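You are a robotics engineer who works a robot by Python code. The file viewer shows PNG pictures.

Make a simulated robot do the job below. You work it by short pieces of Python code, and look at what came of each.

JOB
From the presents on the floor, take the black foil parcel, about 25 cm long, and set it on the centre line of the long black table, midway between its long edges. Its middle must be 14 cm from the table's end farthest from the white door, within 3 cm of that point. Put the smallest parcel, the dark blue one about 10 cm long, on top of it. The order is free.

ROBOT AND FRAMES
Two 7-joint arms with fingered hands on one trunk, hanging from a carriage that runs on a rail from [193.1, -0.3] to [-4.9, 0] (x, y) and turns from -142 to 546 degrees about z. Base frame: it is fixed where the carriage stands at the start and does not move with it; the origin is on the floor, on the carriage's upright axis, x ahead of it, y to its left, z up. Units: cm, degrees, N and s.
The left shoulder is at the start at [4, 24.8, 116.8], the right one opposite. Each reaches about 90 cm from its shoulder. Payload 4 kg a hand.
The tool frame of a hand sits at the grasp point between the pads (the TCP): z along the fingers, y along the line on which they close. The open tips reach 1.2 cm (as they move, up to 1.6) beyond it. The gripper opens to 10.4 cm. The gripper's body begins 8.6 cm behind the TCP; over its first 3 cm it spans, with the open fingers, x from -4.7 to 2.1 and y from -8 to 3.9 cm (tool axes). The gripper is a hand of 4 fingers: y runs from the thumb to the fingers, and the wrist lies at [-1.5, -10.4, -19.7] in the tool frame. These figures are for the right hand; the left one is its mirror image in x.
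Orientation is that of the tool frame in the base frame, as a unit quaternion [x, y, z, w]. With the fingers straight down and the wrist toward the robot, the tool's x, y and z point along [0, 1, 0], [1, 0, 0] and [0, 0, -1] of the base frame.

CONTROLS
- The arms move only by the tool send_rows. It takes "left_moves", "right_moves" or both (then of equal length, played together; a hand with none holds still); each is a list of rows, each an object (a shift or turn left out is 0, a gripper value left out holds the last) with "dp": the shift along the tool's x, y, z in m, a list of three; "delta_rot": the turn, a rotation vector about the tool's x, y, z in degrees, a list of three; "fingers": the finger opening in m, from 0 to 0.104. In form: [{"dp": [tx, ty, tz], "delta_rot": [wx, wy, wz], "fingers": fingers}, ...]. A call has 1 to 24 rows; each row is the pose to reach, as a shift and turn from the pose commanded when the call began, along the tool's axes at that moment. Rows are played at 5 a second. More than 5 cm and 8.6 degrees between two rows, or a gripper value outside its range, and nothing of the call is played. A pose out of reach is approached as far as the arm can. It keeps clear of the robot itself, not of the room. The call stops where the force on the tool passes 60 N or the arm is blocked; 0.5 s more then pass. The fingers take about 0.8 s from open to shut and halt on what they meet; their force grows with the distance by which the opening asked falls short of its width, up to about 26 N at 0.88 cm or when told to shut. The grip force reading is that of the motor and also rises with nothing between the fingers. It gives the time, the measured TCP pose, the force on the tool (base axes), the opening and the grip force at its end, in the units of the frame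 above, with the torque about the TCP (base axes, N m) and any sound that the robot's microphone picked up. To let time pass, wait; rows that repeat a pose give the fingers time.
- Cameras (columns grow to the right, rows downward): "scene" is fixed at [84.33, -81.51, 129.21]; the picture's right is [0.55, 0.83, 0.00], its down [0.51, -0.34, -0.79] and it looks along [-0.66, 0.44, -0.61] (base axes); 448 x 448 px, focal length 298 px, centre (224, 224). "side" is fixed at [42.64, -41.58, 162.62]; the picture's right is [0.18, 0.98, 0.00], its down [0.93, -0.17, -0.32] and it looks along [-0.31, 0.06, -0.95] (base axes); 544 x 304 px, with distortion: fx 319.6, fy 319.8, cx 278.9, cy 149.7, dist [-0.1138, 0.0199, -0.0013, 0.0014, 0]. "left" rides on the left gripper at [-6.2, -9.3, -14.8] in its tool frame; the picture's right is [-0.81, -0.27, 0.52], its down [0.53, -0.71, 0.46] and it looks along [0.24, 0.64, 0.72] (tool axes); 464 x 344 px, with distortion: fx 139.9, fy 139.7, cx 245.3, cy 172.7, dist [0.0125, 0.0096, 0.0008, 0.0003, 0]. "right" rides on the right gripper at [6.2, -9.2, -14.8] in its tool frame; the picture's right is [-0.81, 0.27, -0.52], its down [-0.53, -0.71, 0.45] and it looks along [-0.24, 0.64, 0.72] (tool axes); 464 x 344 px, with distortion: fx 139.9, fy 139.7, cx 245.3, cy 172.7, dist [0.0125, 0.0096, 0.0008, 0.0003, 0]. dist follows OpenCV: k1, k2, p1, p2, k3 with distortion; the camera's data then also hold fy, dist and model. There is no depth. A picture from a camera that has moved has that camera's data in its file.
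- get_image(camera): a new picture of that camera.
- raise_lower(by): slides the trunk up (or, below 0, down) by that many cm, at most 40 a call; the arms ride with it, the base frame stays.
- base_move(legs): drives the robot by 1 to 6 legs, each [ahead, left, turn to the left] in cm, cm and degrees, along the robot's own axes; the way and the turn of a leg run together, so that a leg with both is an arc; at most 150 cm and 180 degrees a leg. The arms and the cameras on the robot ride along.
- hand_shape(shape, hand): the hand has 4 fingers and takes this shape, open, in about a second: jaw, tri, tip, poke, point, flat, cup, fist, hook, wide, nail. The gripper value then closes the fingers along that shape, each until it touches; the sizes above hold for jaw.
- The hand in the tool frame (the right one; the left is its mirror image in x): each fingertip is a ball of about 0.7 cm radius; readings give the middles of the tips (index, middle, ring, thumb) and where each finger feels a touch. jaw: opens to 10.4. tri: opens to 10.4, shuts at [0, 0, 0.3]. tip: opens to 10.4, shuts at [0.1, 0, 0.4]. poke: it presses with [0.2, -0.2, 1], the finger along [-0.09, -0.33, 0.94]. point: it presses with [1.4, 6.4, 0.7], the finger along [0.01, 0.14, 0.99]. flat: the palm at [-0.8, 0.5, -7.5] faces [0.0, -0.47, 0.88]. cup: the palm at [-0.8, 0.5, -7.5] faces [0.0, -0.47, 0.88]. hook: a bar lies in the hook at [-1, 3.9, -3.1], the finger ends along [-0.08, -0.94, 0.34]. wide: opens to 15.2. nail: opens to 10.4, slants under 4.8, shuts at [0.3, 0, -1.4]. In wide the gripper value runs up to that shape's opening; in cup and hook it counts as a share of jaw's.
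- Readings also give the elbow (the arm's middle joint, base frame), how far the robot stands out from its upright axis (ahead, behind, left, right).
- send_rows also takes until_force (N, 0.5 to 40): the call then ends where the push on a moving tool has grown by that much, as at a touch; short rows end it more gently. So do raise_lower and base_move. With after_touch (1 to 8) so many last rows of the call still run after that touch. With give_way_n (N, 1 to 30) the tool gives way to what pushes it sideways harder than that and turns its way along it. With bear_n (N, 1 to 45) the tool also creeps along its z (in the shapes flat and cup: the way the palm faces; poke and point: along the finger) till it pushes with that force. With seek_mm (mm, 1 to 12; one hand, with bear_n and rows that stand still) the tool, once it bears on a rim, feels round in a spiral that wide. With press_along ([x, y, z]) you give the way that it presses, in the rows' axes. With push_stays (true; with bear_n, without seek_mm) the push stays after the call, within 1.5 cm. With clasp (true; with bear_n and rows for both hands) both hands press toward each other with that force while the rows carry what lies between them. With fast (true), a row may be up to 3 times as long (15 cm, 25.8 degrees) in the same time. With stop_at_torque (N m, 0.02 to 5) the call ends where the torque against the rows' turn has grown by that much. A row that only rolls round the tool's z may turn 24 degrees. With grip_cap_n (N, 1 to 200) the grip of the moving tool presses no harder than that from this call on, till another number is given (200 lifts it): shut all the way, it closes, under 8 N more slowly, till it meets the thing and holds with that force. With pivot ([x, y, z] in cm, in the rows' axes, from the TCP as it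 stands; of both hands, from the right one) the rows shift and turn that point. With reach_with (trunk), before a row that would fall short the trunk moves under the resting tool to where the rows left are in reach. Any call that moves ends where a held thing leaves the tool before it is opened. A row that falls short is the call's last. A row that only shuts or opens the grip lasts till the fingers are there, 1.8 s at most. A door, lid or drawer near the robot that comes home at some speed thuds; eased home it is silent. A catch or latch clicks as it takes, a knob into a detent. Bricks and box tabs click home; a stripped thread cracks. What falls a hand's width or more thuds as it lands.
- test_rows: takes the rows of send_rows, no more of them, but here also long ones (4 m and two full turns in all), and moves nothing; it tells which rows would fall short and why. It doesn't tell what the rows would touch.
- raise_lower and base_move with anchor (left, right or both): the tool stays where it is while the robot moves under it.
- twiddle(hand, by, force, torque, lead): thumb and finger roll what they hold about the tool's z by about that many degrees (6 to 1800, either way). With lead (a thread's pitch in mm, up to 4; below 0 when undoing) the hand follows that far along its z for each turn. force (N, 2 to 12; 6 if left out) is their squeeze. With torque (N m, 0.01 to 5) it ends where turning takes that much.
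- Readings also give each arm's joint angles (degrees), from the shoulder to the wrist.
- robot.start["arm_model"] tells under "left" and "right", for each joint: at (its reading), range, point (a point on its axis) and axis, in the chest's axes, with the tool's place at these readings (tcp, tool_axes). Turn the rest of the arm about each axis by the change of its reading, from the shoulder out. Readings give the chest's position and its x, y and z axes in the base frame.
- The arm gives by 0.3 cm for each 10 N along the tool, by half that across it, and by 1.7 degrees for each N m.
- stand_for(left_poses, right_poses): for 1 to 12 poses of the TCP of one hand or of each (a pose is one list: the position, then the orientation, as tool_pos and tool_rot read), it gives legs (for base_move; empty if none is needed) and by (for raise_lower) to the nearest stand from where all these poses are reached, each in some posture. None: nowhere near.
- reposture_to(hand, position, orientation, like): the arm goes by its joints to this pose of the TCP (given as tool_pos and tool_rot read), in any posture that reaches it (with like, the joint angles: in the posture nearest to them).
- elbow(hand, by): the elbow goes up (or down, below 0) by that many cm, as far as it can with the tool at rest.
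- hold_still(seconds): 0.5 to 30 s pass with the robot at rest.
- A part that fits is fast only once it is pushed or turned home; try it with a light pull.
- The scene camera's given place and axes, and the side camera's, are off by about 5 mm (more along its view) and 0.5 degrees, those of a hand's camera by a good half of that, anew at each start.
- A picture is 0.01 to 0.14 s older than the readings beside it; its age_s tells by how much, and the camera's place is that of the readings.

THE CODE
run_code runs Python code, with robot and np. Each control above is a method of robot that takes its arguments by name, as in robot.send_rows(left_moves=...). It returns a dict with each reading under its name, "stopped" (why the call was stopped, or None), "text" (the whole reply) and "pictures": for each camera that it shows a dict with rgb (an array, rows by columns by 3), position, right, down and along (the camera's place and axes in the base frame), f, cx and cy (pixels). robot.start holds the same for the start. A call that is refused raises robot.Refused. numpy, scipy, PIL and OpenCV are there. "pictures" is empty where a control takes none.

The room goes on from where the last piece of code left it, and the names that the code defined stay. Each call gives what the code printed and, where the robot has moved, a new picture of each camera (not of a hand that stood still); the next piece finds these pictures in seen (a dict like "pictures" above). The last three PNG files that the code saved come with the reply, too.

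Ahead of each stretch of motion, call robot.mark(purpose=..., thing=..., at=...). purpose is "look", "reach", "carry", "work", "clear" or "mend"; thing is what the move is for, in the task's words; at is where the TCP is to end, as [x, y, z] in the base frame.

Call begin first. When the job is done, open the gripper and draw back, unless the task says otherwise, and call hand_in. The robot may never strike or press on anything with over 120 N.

Request:
begin()

```text
The code runs in /workdir/runs/start0.
t: 0.0
left_tool_pos: [45.85, -0.89, 96.78]
left_tool_rot: [0.707, 0.707, 0.0, 0.0]
left_contact_force: [-0.1, 0.0, 0.4]
left_moment: [0.01, -0.01, 0.03]
left_width: 10.36
left_grasp_force: 0.0
left_shape: jaw
left_fingertips: [[-0.58, 5.86, 0.26], [1.11, 5.85, 0.4], [2.74, 6.11, 0.09], [0.0, -5.93, 0.16]]
left_joint angles: [25.3, -11.0, -36.6, 119.0, -17.3, -114.9, 27.6]
left_elbow: [19.9, 16.89, 89.45]
right_tool_pos: [37.73, -39.77, 92.17]
right_tool_rot: [0.706, 0.708, 0.001, 0.0]
right_contact_force: [0.3, -0.3, -0.4]
right_moment: [0.0, -0.02, 0.02]
right_width: 10.36
right_grasp_force: 0.1
right_shape: jaw
right_fingertips: [[0.64, 5.9, 0.27], [-1.12, 5.9, 0.37], [-2.85, 5.88, 0.0], [-0.04, -5.96, 0.22]]
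right_joint angles: [-29.2, 47.8, 35.5, 140.2, 51.7, -81.0, 18.8]
right_elbow: [-3.59, -49.72, 97.85]
trunk travel left (down, up): [-29.0, 47.3]
robot x, y, heading: [-0.04, 0.12, -0.0]
stands out: [53.6, 11.4, 31.4, 58.0]
chest position: [-0.02, 0.0, 116.85]
chest axes: [[1.0, 0.0, 0.0], [0.0, 1.0, 0.0], [0.0, 0.0, 1.0]]
at 0 s; pictures: scene, right, left, side
```

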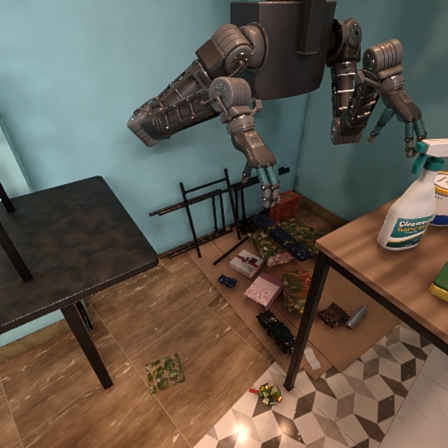

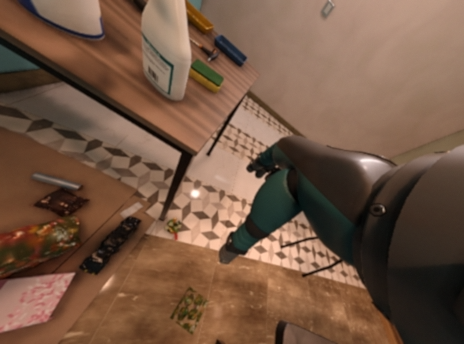

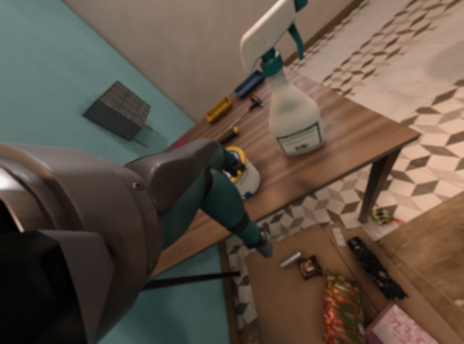

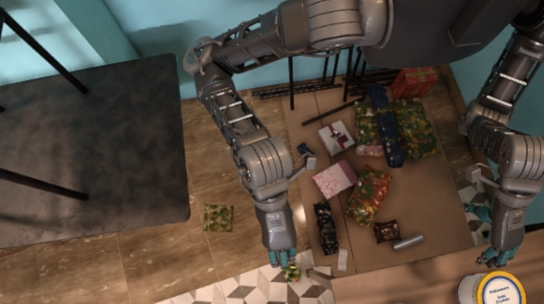

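```python
from PIL import Image
import json, cv2
S=robot.start
print(S.keys())
for k,v in S['pictures'].items():
    print(k,{a:(b if a!='rgb' else b.shape) for a,b in v.items()})
print(S['arm_model'])
def save(p,name,sc=3,box=None):
    im=Image.fromarray(p['rgb'])
    if box: im=im.crop(box)
    im=im.resize((int(im.width*sc),int(im.height*sc)),Image.LANCZOS); im.save(name)
save(S['pictures']['scene'],'scene.png',3)
save(S['pictures']['side'],'side.png',3)
save(S['pictures']['right'],'right.png',3)
```

```text
dict_keys(['stopped', 'text', 't', 'left_tool_pos', 'left_tool_rot', 'left_contact_force', 'left_moment', 'left_width', 'left_grasp_force', 'left_shape', 'left_fingertips', 'left_joint angles', 'left_elbow', 'right_tool_pos', 'right_tool_rot', 'right_contact_force', 'right_moment', 'right_width', 'right_grasp_force', 'right_shape', 'right_fingertips', 'right_joint angles', 'right_elbow', 'trunk travel left (down, up)', 'robot x, y, heading', 'stands out', 'chest position', 'chest axes', 'pictures', 'arm_model'])
scene {'position': array([ 84.33, -81.51, 129.21]), 'right': array([0.5535, 0.8328, 0.    ]), 'down': array([ 0.5069, -0.3369, -0.7935]), 'along': array([-0.6608,  0.4392, -0.6086]), 'f': 297.5, 'cx': 224.0, 'cy': 224.0, 'age_s': 0.052, 'rgb': (448, 448, 3)}
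right {'position': array([ 28.37, -33.38, 107.05]), 'right': array([ 0.2758, -0.8102,  0.5172]), 'down': array([-0.713 , -0.5333, -0.4552]), 'along': array([ 0.6446, -0.2432, -0.7248]), 'f': 139.9, 'cx': 245.3, 'cy': 172.7, 'fy': 139.7, 'dist': array([0.0125, 0.0096, 0.0008, 0.0003, 0.    ]), 'model': 'radial', 'age_s': 0.035, 'rgb': (344, 464, 3)}
left {'position': array([ 36.59,  -7.02, 111.65]), 'right': array([-0.2754, -0.8097, -0.5182]), 'down': array([-0.712,  0.534, -0.456]), 'along': array([ 0.6459,  0.2434, -0.7236]), 'f': 139.9, 'cx': 245.3, 'cy': 172.7, 'fy': 139.7, 'dist': array([0.0125, 0.0096, 0.0008, 0.0003, 0.    ]), 'model': 'radial', 'age_s': 0.03, 'rgb': (344, 464, 3)}
side {'position': array([ 42.64, -41.58, 162.62]), 'right': array([0.1757, 0.9844, 0.    ]), 'down': array([ 0.9329, -0.1665, -0.3192]), 'along': array([-0.3143,  0.0561, -0.9477]), 'f': 319.6, 'cx': 278.9, 'cy': 149.7, 'fy': 319.8, 'dist': array([-0.1138,  0.0199, -0.0013,  0.0014,  0.    ]), 'model': 'radial', 'age_s': 0.04, 'rgb': (304, 544, 3)}
{'left': {'at': [25.33, -10.96, -36.6, 118.98, -17.33, -114.91, 27.58], 'range': [[-66.0, 170.0], [-23.0, 147.0], [-147.0, 147.0], [2.0, 144.0], [-164.0, 164.0], [-115.0, 115.0], [-172.0, 172.0]], 'point': [[4.0, 17.65, 0.0], [4.0, 24.83, 0.0], [8.09, 22.98, -8.64], [19.71, 16.86, -27.42], [26.22, 10.75, -19.92], [35.52, 0.71, -0.32], [38.83, 0.71, -4.71]], 'axis': [[0.0, -1.0, 0.0], [0.9039, 0.0, 0.4278], [-0.42, 0.1901, 0.8874], [-0.6042, -0.7881, -0.1172], [-0.3888, 0.42, -0.82], [-0.3696, -0.8864, -0.2788], [-0.6017, -0.0003, 0.7987]], 'slides': [False, False, False, False, False, False, False], 'tcp': [45.96, -0.78, -20.05], 'tool_axes': [[-0.0003, 1.0, 0.0002], [1.0, 0.0003, -0.0002], [-0.0002, 0.0002, -1.0]]}, 'right': {'at': [-29.2, 47.75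, 35.53, 140.22, 51.68, -80.98, 18.77], 'range': [[-66.0, 170.0], [-23.0, 147.0], [-147.0, 147.0], [2.0, 144.0], [-164.0, 164.0], [-115.0, 115.0], [-172.0, 172.0]], 'point': [[4.0, -17.65, 0.0], [4.0, -24.83, 0.0], [0.81, -32.03, -5.71], [-3.81, -50.05, -19.11], [7.18, -48.84, -15.39], [27.28, -41.22, -4.94], [30.58, -41.21, -9.33]], 'axis': [[0.0, -1.0, 0.0], [-0.8729, 0.0, 0.4878], [-0.328, -0.7403, -0.5869], [-0.2133, -0.5472, 0.8094], [0.8408, 0.319, 0.4373], [0.258, -0.9464, 0.1943], [0.6017, 0.0001, -0.7987]], 'slides': [False, False, False, False, False, False, False], 'tcp': [37.72, -39.72, -24.67], 'tool_axes': [[-0.0011, 1.0, -0.0007], [1.0, 0.0011, -0.0001], [-0.0001, -0.0007, -1.0]]}}
at 0 s; pictures: scene.png, side.png, right.png
```

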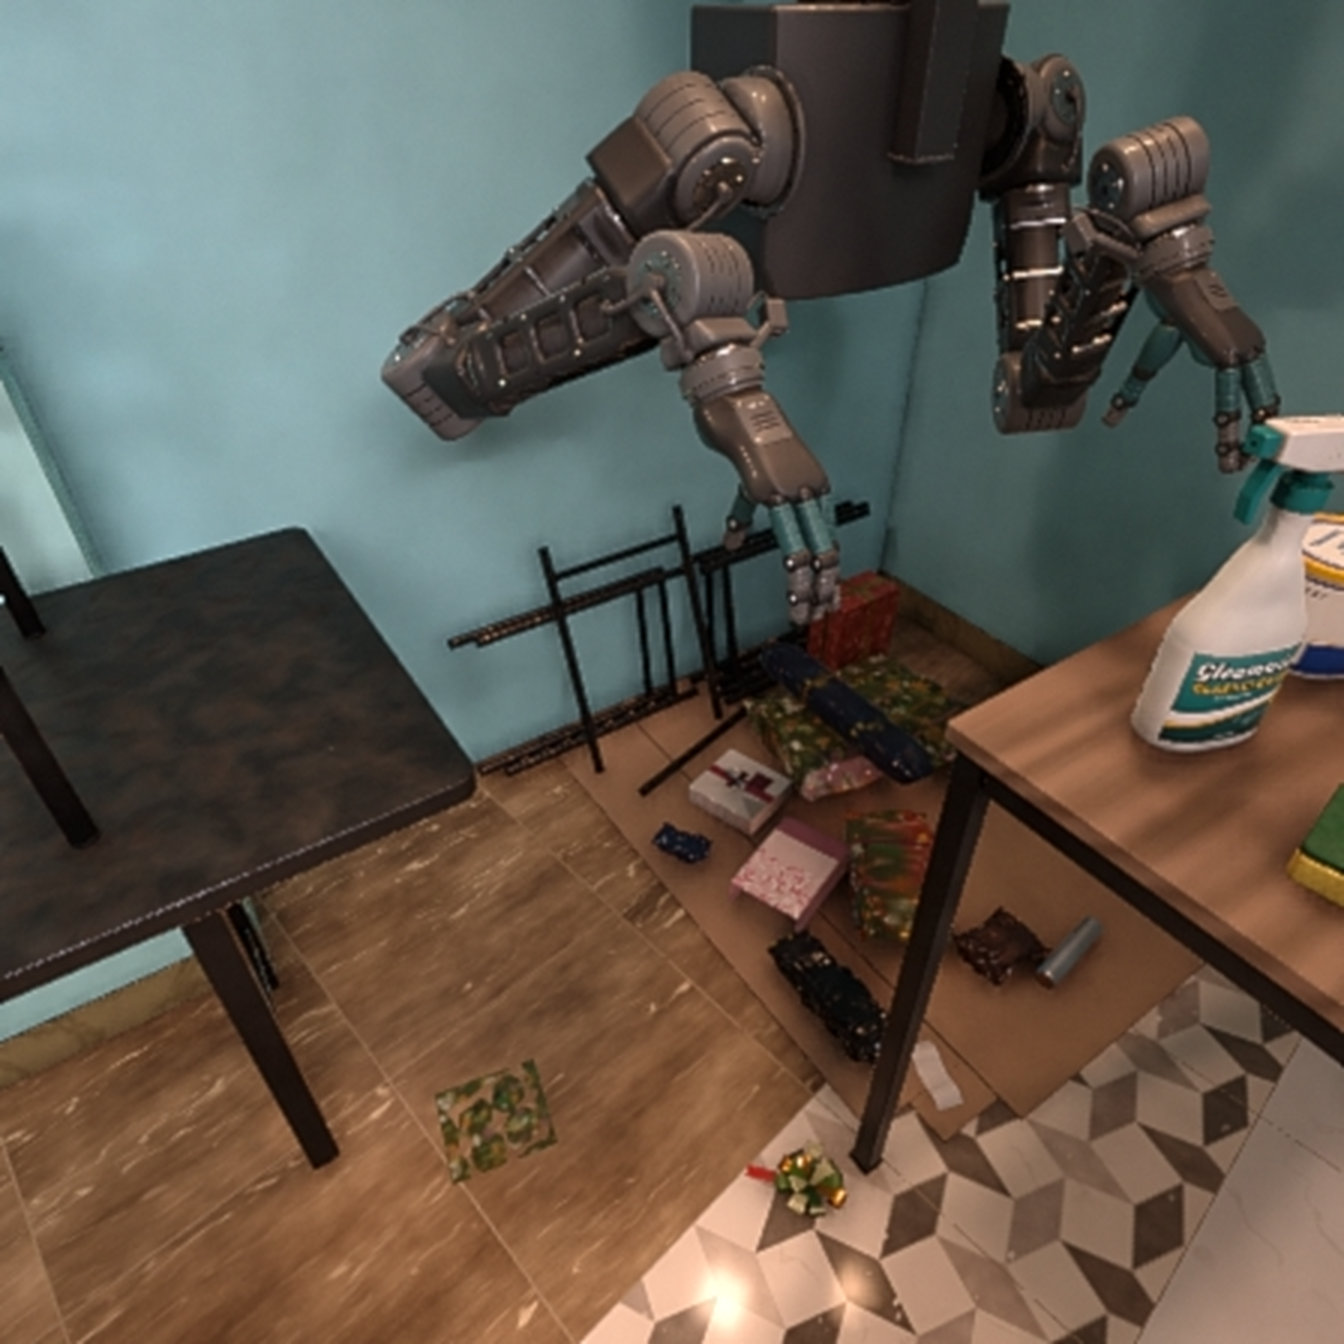

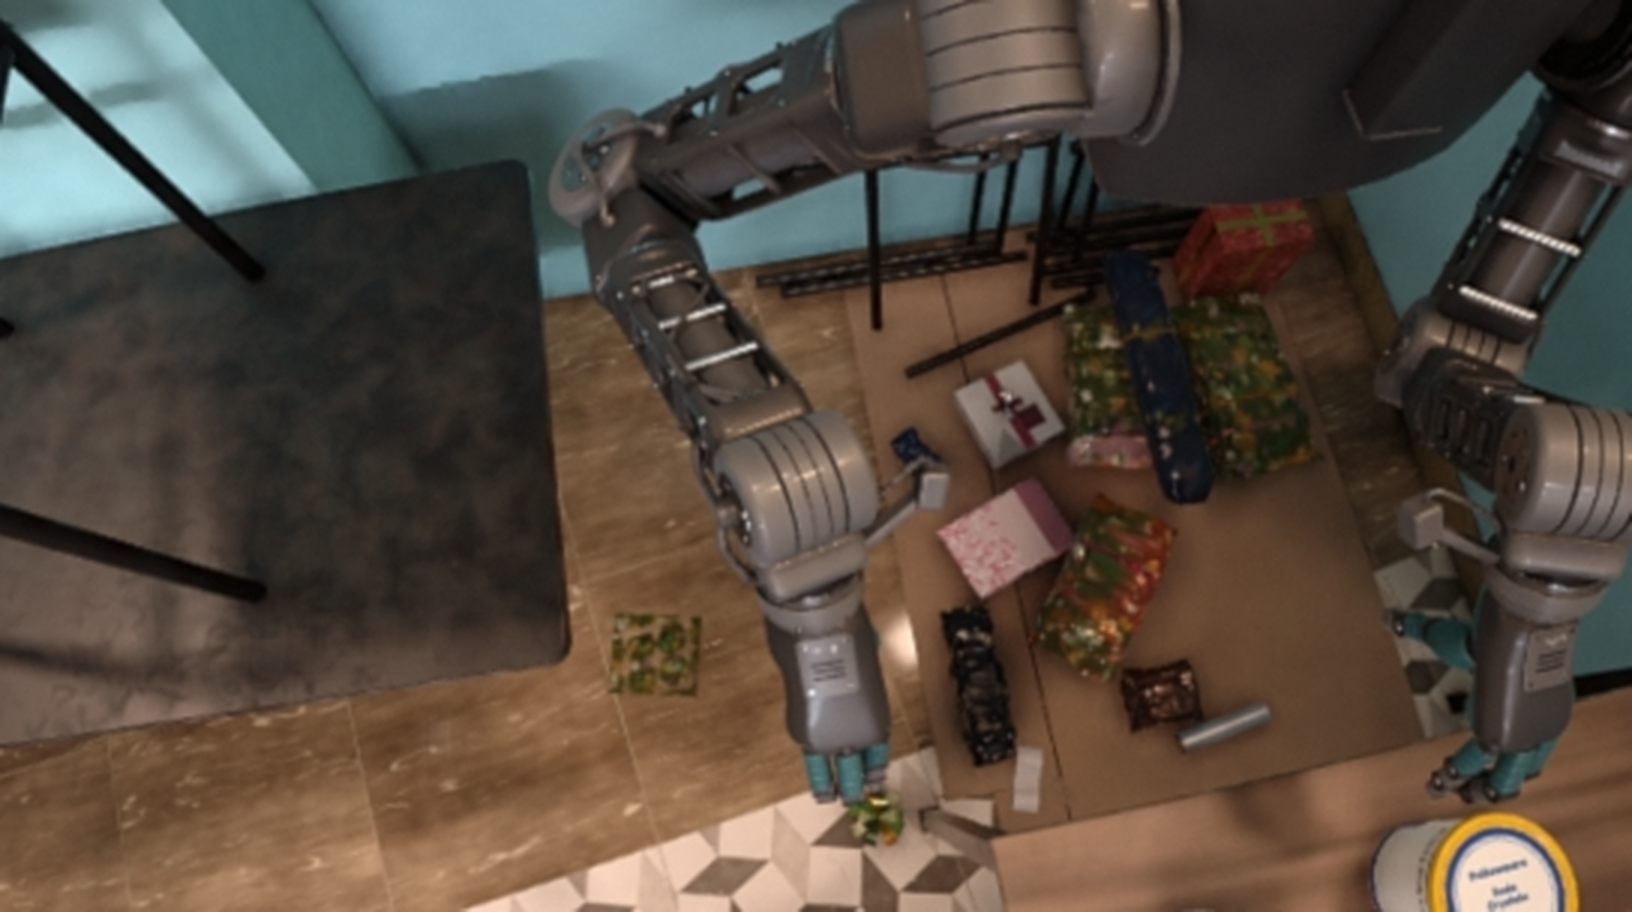

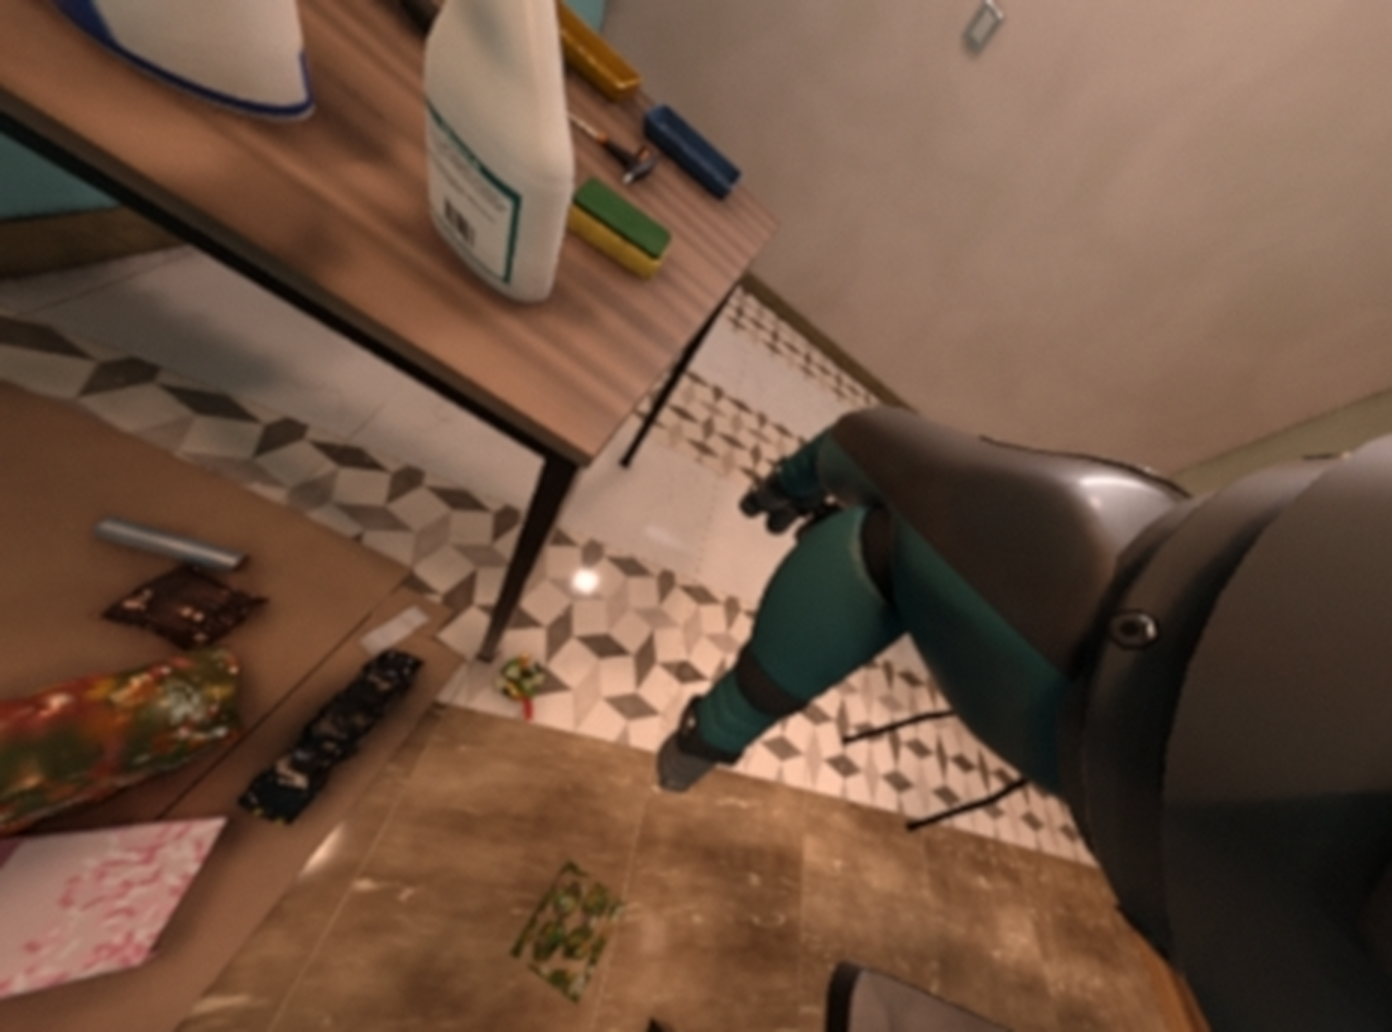

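```python
from scipy.spatial.transform import Rotation as R
def Kd(p):
    K=np.array([[p['f'],0,p['cx']],[0,p.get('fy',p['f']),p['cy']],[0,0,1.]])
    return K,np.array(p.get('dist',np.zeros(5)),float)
def ray(p,u,v):
    K,d=Kd(p)
    n=cv2.undistortPointsIter(np.array([[[u,v]]],float),K,d,None,None,(3,100,1e-9))[0,0]
    r=n[0]*np.array(p['right'])+n[1]*np.array(p['down'])+np.array(p['along'])
    return np.array(p['position'],float),r/np.linalg.norm(r)
def onz(p,u,v,z):
    o,r=ray(p,u,v); return o+r*(z-o[2])/r[2]
def proj(p,X):
    X=np.atleast_2d(np.array(X,float))-p['position']
    c=np.stack([X@p['right'],X@p['down'],X@p['along']],1)
    K,d=Kd(p)
    return cv2.projectPoints(c,np.zeros(3),np.zeros(3),K,d)[0][:,0]
def tri(obs):
    A=np.zeros((3,3));b=np.zeros(3);L=[]
    for p,u,v in obs:
        o,r=ray(p,u,v);M=np.eye(3)-np.outer(r,r);A+=M;b+=M@o;L.append((o,M))
    X=np.linalg.solve(A,b)
    return X.round(2),[round(np.linalg.norm(M@(X-o)),2) for o,M in L]
P=S['pictures'];sc=P['scene'];sd=P['side'];rt=P['right'];lf=P['left']
def q(u,v,s=3): return (u/s-0.5+0.5/s, v/s-0.5+0.5/s)
print('table corner back',tri([(sc,*q(301,526)),(sd,*q(527,158))]))
print('table corner front',tri([(sc,*q(478,773)),(sd,*q(572,655))]))
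print('leg1',tri([(sc,*q(35,636)),(sd,*q(258,277))]))
print('leg2',tri([(sc,*q(88,840)),(sd,*q(260,595))]))
print('blue',tri([(sc,*q(682,843)),(sd,*q(917,450))]))
print('black',tri([(sc,*q(828,995)),(sd,*q(978,685)),(rt,*q(332,735))]))
print('wood corner',tri([(sc,*q(948,722)),(sd,*q(993,840)),(rt,*q(590,455))]))
print('wood leg',tri([(sc,*q(866,1165)),(rt,*q(487,657))]))
print('bow',tri([(sc,*q(810,1180)),(sd,*q(875,820)),(rt,*q(521,678))]))
print('paper',tri([(sc,*q(495,1120)),(sd,*q(656,654)),(rt,*q(568,928))]))
save(sc,'a.png',8,(200,230,340,380))
save(sd,'b.png',8,(280,110,420,290))
save(lf,'c.png',3)
```

```text
table corner back (array([-26.21, -64.51,  74.82]), [np.float64(0.31), np.float64(0.31)])
table corner front (array([ 28.49, -64.14,  75.11]), [np.float64(0.48), np.float64(0.48)])
leg1 (array([-16.83, -94.77,  75.08]), [np.float64(0.11), np.float64(0.11)])
leg2 (array([ 18.4, -93.5,  75.4]), [np.float64(0.08), np.float64(0.08)])
blue (array([ -7.36, -18.61,   4.55]), [np.float64(0.03), np.float64(0.03)])
black (array([ 31.7 , -16.38,   4.1 ]), [np.float64(0.89), np.float64(2.08), np.float64(1.62)])
wood corner (array([ 49.87, -29.95,  79.91]), [np.float64(0.61), np.float64(0.67), np.float64(0.54)])
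wood leg (array([ 51.48, -27.51,  -1.57]), [np.float64(0.24), np.float64(0.24)])
bow (array([ 50.33, -36.62,   2.5 ]), [np.float64(0.42), np.float64(1.26), np.float64(0.92)])
paper (array([ 17.91, -68.09,  -0.61]), [np.float64(0.3), np.float64(1.16), np.float64(0.91)])
at 0 s; pictures: a.png, b.png, c.png
```

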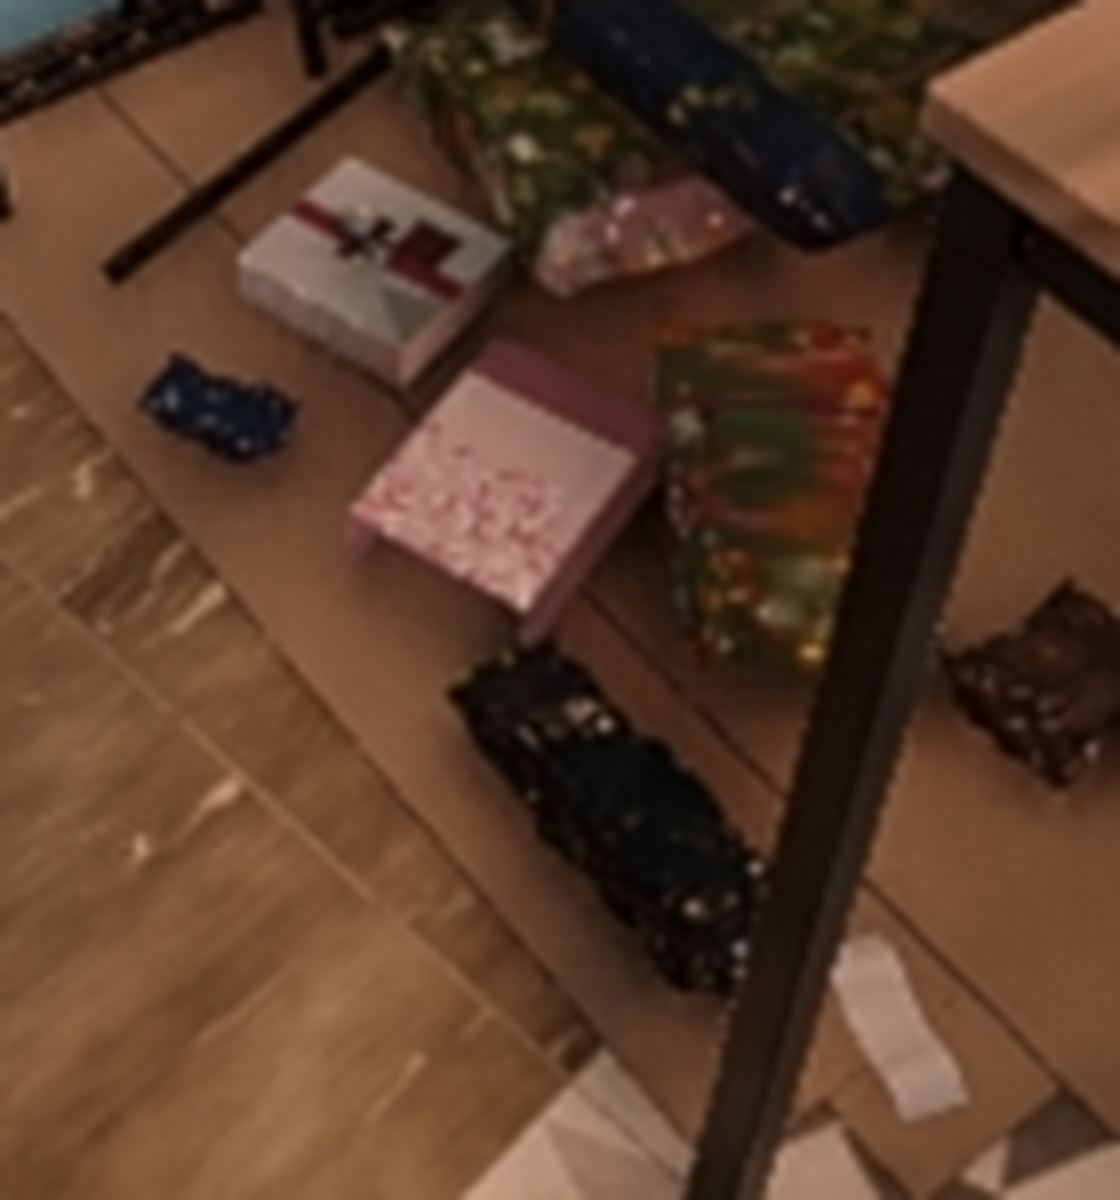

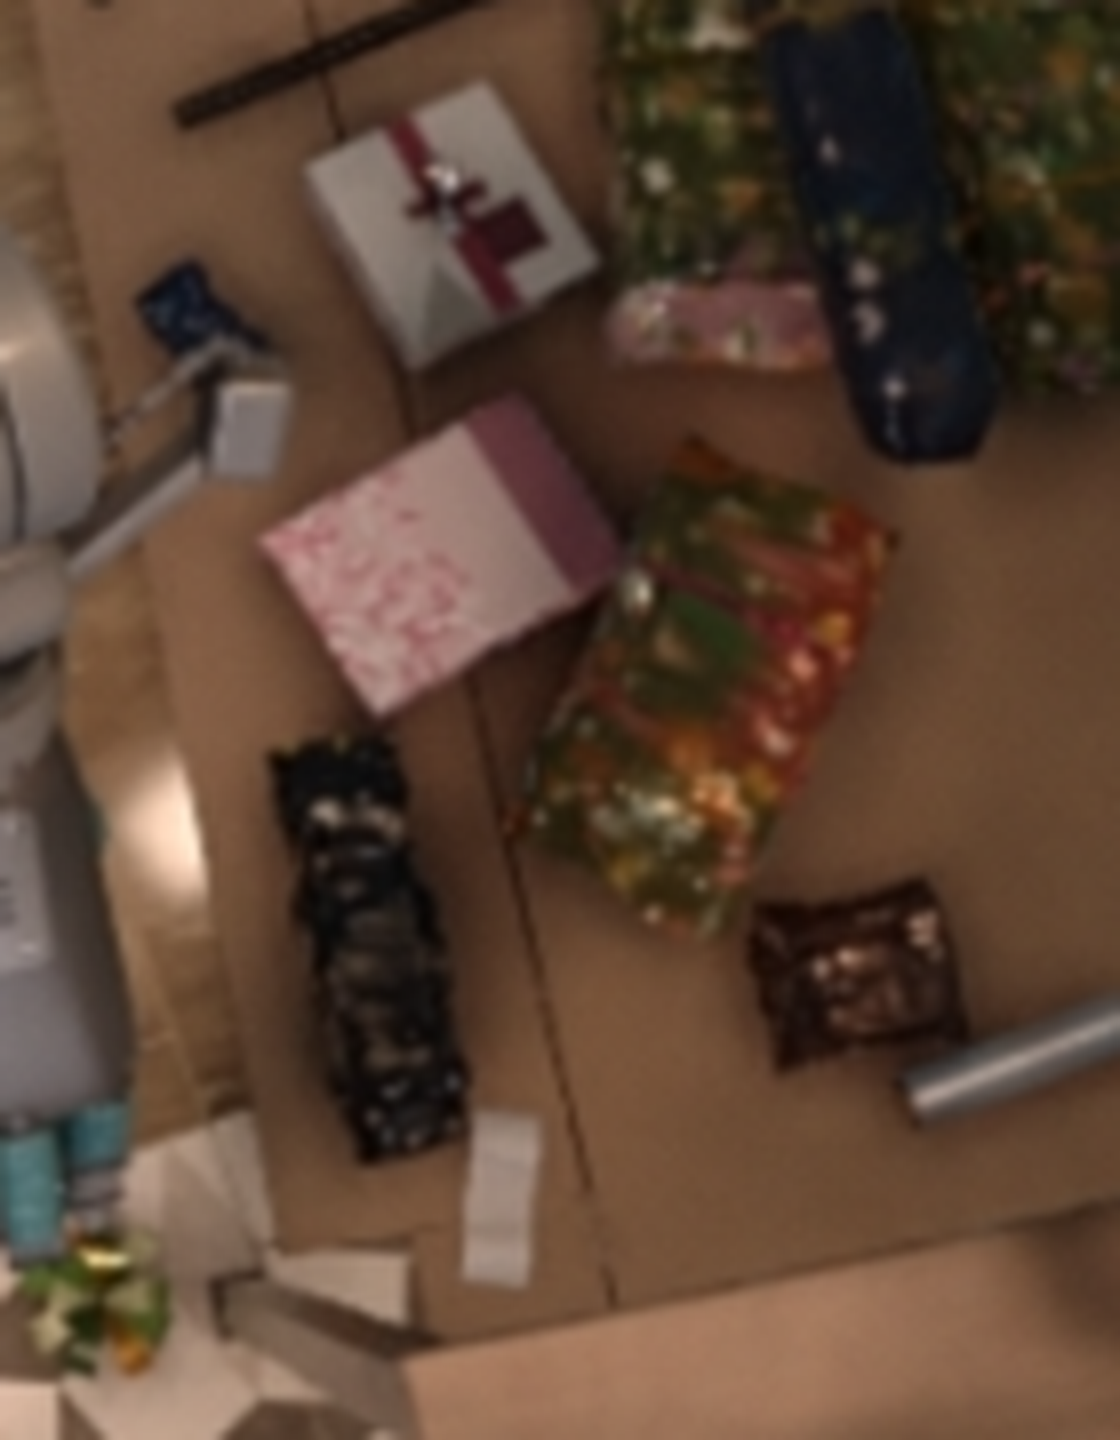

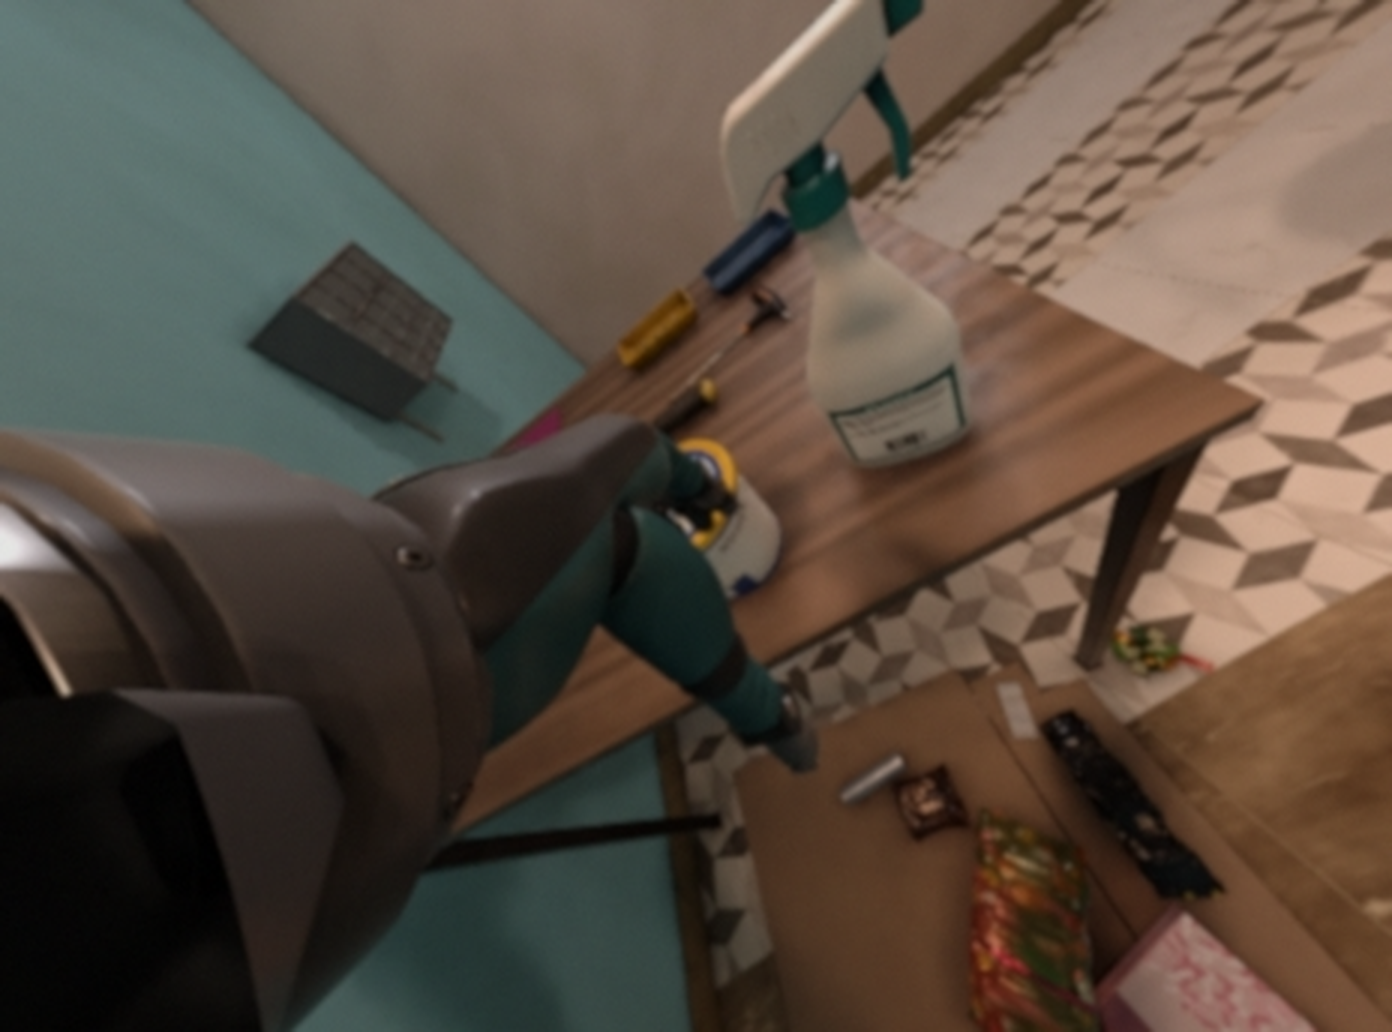

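```python
def grab(cam,n=6):
    ims=[]
    for i in range(n):
        r=robot.get_image(camera=cam); p=r['pictures'][cam]; ims.append(p['rgb'].astype(float))
    p=dict(p); p['rgb']=np.mean(ims,0).round().astype(np.uint8); return p
P0={c:grab(c) for c in ['scene','side','right','left']}
sc,sd,rt,lf=[P0[c] for c in ['scene','side','right','left']]
def q(u,v,s=3,o=(0,0)): return (o[0]+u/s, o[1]+v/s)
print('wall -x floor', onz(sc,*q(490,785),0), onz(sc,*q(10,1087),0), onz(sd,*q(560,335),0))
print('room corner', onz(sc,*q(885,608),0))
print('wall +y floor', onz(sc,*q(1010,683),0), onz(sd,*q(1360,330),0), onz(lf,*q(690,830),0), onz(lf,*q(720,1000),0))
print('spray base',tri([(sc,*q(1195,735)),(rt,*q(500,275)),(lf,*q(900,440))]))
print('spray neck',tri([(sc,*q(1303,492)),(lf,*q(815,195))]))
print('tub top',tri([(sd,*q(1503,885)),(lf,*q(690,490))]))
print('wood edge', onz(sc,*q(1190,592),80), onz(sd,*q(1632,690),80), onz(lf,*q(470,825),80), onz(sc,*q(1344,1030),80))
print('rack', tri([(sc,*q(600,771)),(sd,*q(878,329))]), tri([(sc,*q(718,716)),(sd,*q(1036,303))]),tri([(sc,*q(643,792)),(sd,*q(908,373))]))
print('rack top', [onz(sc,*q(544,548),z) for z in (35,40,45)])
print('trunk bottom', [onz(sc,*q(860,292),z) for z in (85,90,95)])
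print('pink', tri([(sc,*q(350,510,8,(200,230))),(sd,*q(260,542,8,(280,110)))]), tri([(sc,*q(525,612,8,(200,230))),(sd,*q(380,718,8,(280,110)))]))
print('white', tri([(sc,*q(238,262,8,(200,230))),(sd,*q(305,165,8,(280,110)))]), tri([(sc,*q(403,350,8,(200,230))),(sd,*q(415,362,8,(280,110)))]))
def gam(p,g=0.55):
    p=dict(p); p['rgb']=(255*(p['rgb']/255.)**g).astype(np.uint8); return p
def tile(items,name):
    ims=[]
    for p,box,s in items:
        im=Image.fromarray(p['rgb']).crop(box); ims.append(im.resize((int(im.width*s),int(im.height*s)),Image.BICUBIC))
    W=sum(i.width for i in ims);H=max(i.height for i in ims);o=Image.new('RGB',(W,H));x=0
    for i in ims:o.paste(i,(x,0));x+=i.width
    o.save(name)
tile([(gam(sc),(245,300,305,360),12),(gam(sd),(305,195,350,260),12)],'a.png')
tile([(gam(rt),(70,210,150,280),9),(gam(lf),(340,230,415,305),9)],'b.png')
tile([(gam(sc),(210,265,245,295),18),(gam(sd),(290,135,325,165),18)],'c.png')
```

```text
wall -x floor [-44.95764757 -40.19596202   0.        ] [ -26.12215945 -125.81142827    0.        ] [-42.80068287 -79.39747693   0.        ]
room corner [-48.00759726  73.55884692   0.        ]
wall +y floor [-8.63897644 75.29359168  0.        ] [-17.36007978  71.9559939    0.        ] [53.50143684 73.57684156  0.        ] [24.01746918 72.92702765  0.        ]
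spray base (array([ 62.02, -13.89,  79.31]), [np.float64(0.25), np.float64(0.43), np.float64(0.42)])
spray neck (array([ 61.34, -13.84, 101.45]), [np.float64(0.06), np.float64(0.06)])
tub top (array([60.32,  3.37, 91.44]), [np.float64(0.92), np.float64(0.92)])
wood edge [49.08117313  5.72171379 80.        ] [50.73412675 30.24431439 80.        ] [49.89521217 42.04971556 80.        ] [ 82.16815869 -32.07580187  80.        ]
rack (array([-31.56, -21.18,   4.42]), [np.float64(0.54), np.float64(0.54)]) (array([-31.59,   8.28,   5.02]), [np.float64(0.74), np.float64(0.74)]) (array([-21.87, -17.37,   4.55]), [np.float64(0.3), np.float64(0.3)])
rack top [array([-68.9090232 , -12.21295174,  35.        ]), array([-60.77618044, -15.89074859,  40.        ]), array([-52.64333769, -19.56854544,  45.        ])]
trunk bottom [array([-39.77279058,  42.27196252,  85.        ]), array([-25.73718884,  28.27264534,  90.        ]), array([-11.7015871 ,  14.27332816,  95.        ])]
pink (array([  9.09, -19.2 ,  10.5 ]), [np.float64(0.33), np.float64(0.33)]) (array([ 20.69, -14.29,   9.43]), [np.float64(0.54), np.float64(0.54)])
white (array([-16.16, -10.35,   6.45]), [np.float64(0.31), np.float64(0.31)]) (array([-1.1 , -6.89,  8.61]), [np.float64(0.45), np.float64(0.45)])
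at 0 s; pictures: a.png, b.png, c.png
```

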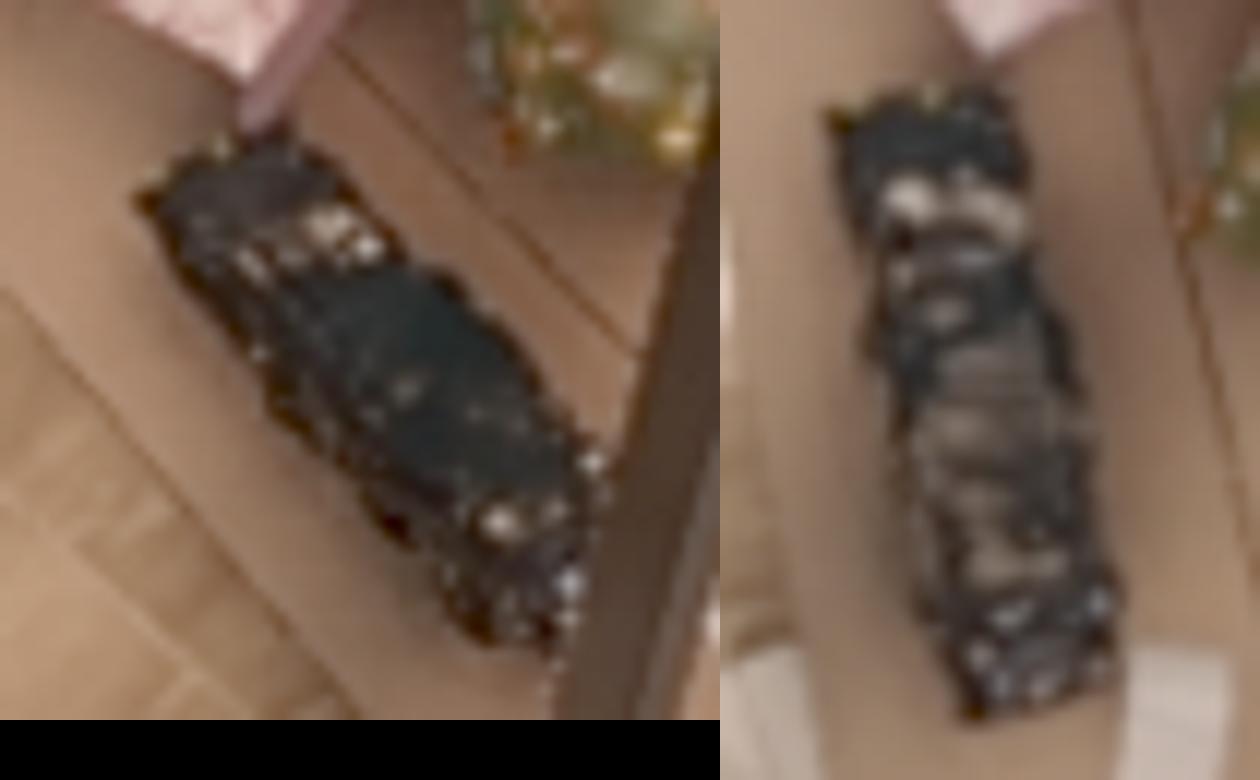

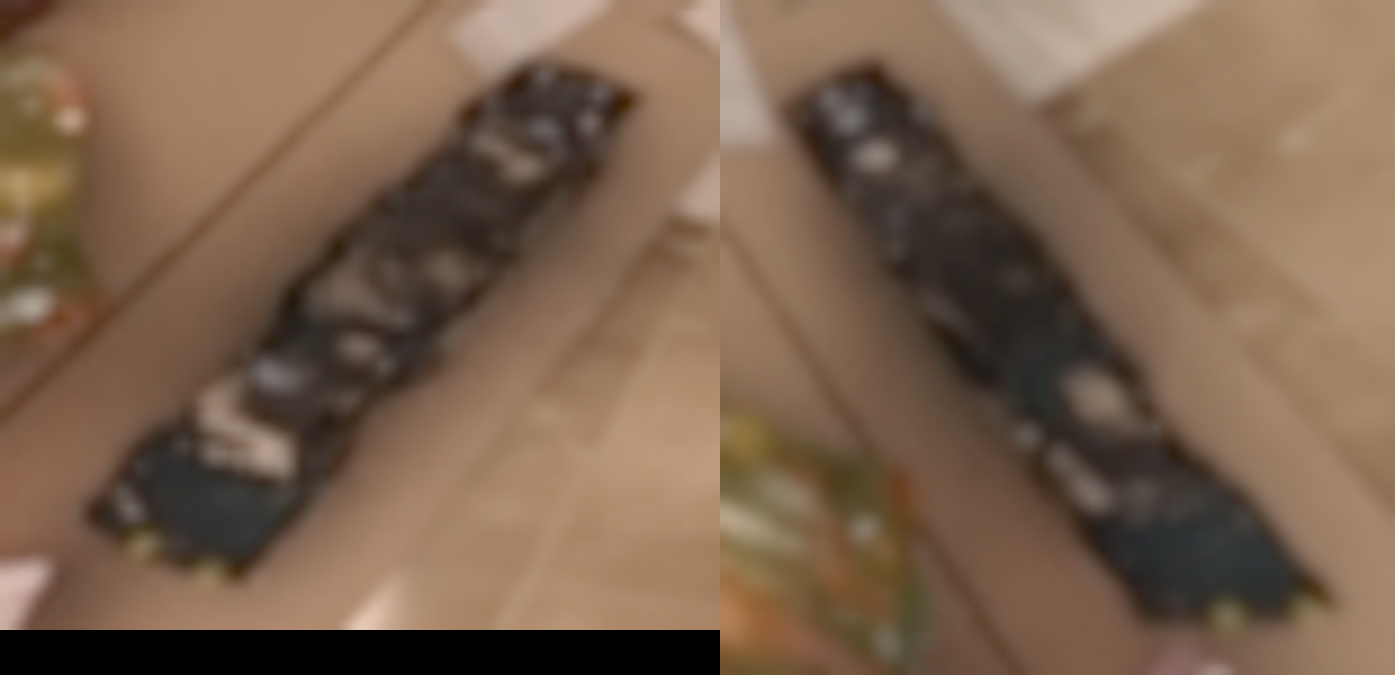

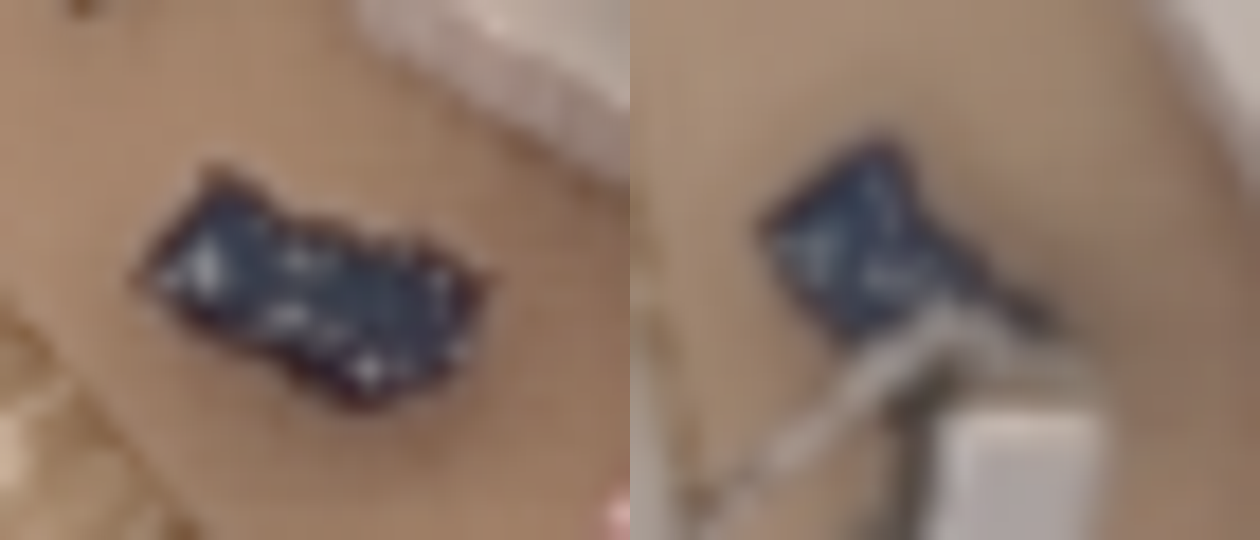

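```python
def ortho(p,x0,x1,y0,y1,z,s):
    # image: rows = +x downward, cols = +y rightward
    xs=np.arange(x0,x1,1/s)+0.5/s; ys=np.arange(y0,y1,1/s)+0.5/s
    X,Y=np.meshgrid(xs,ys,indexing='ij')
    W=np.stack([X,Y,np.full_like(X,z)],-1).reshape(-1,3)-p['position']
    c=np.stack([W@p['right'],W@p['down'],W@p['along']],1)
    K,d=Kd(p); a=c[:,0]/c[:,2]; b=c[:,1]/c[:,2]; r2=a*a+b*b
    g=1+d[0]*r2+d[1]*r2*r2
    a2=a*g+2*d[2]*a*b+d[3]*(r2+2*a*a); b2=b*g+d[2]*(r2+2*b*b)+2*d[3]*a*b
    u=K[0,0]*a2+K[0,2]-0.5; v=K[1,1]*b2+K[1,2]-0.5
    u[c[:,2]<=0]=-10
    return cv2.remap(p['rgb'],u.reshape(X.shape).astype(np.float32),v.reshape(X.shape).astype(np.float32),cv2.INTER_CUBIC)
def gridded(im,x0,x1,y0,y1,s,step=10):
    im=im.copy()
    for x in np.arange(np.ceil(x0/step)*step,x1,step):
        r=int((x-x0)*s); im[r,::3]=(0,255,255); cv2.putText(im,f'{x:g}',(2,r-2),0,0.4,(255,255,0))
    for y in np.arange(np.ceil(y0/step)*step,y1,step):
        c=int((y-y0)*s); im[::3,c]=(0,255,255); cv2.putText(im,f'{y:g}',(c+2,12),0,0.4,(255,255,0))
    return im
B=(-25,65,-85,35)
o=[gridded(ortho(gam(p,0.7),*B,0.3,6),*B,6) for p in (sc,sd,rt,lf)]
Image.fromarray(np.vstack([np.hstack(o[:2]),np.hstack(o[2:])])).save('a.png')
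B=(-35,35,-110,-55)
o=[gridded(ortho(gam(p,0.7),*B,75,12),*B,12) for p in (sc,sd)]
Image.fromarray(np.hstack(o)).save('b.png')
```

```text
at 0 s; pictures: a.png, b.png
```

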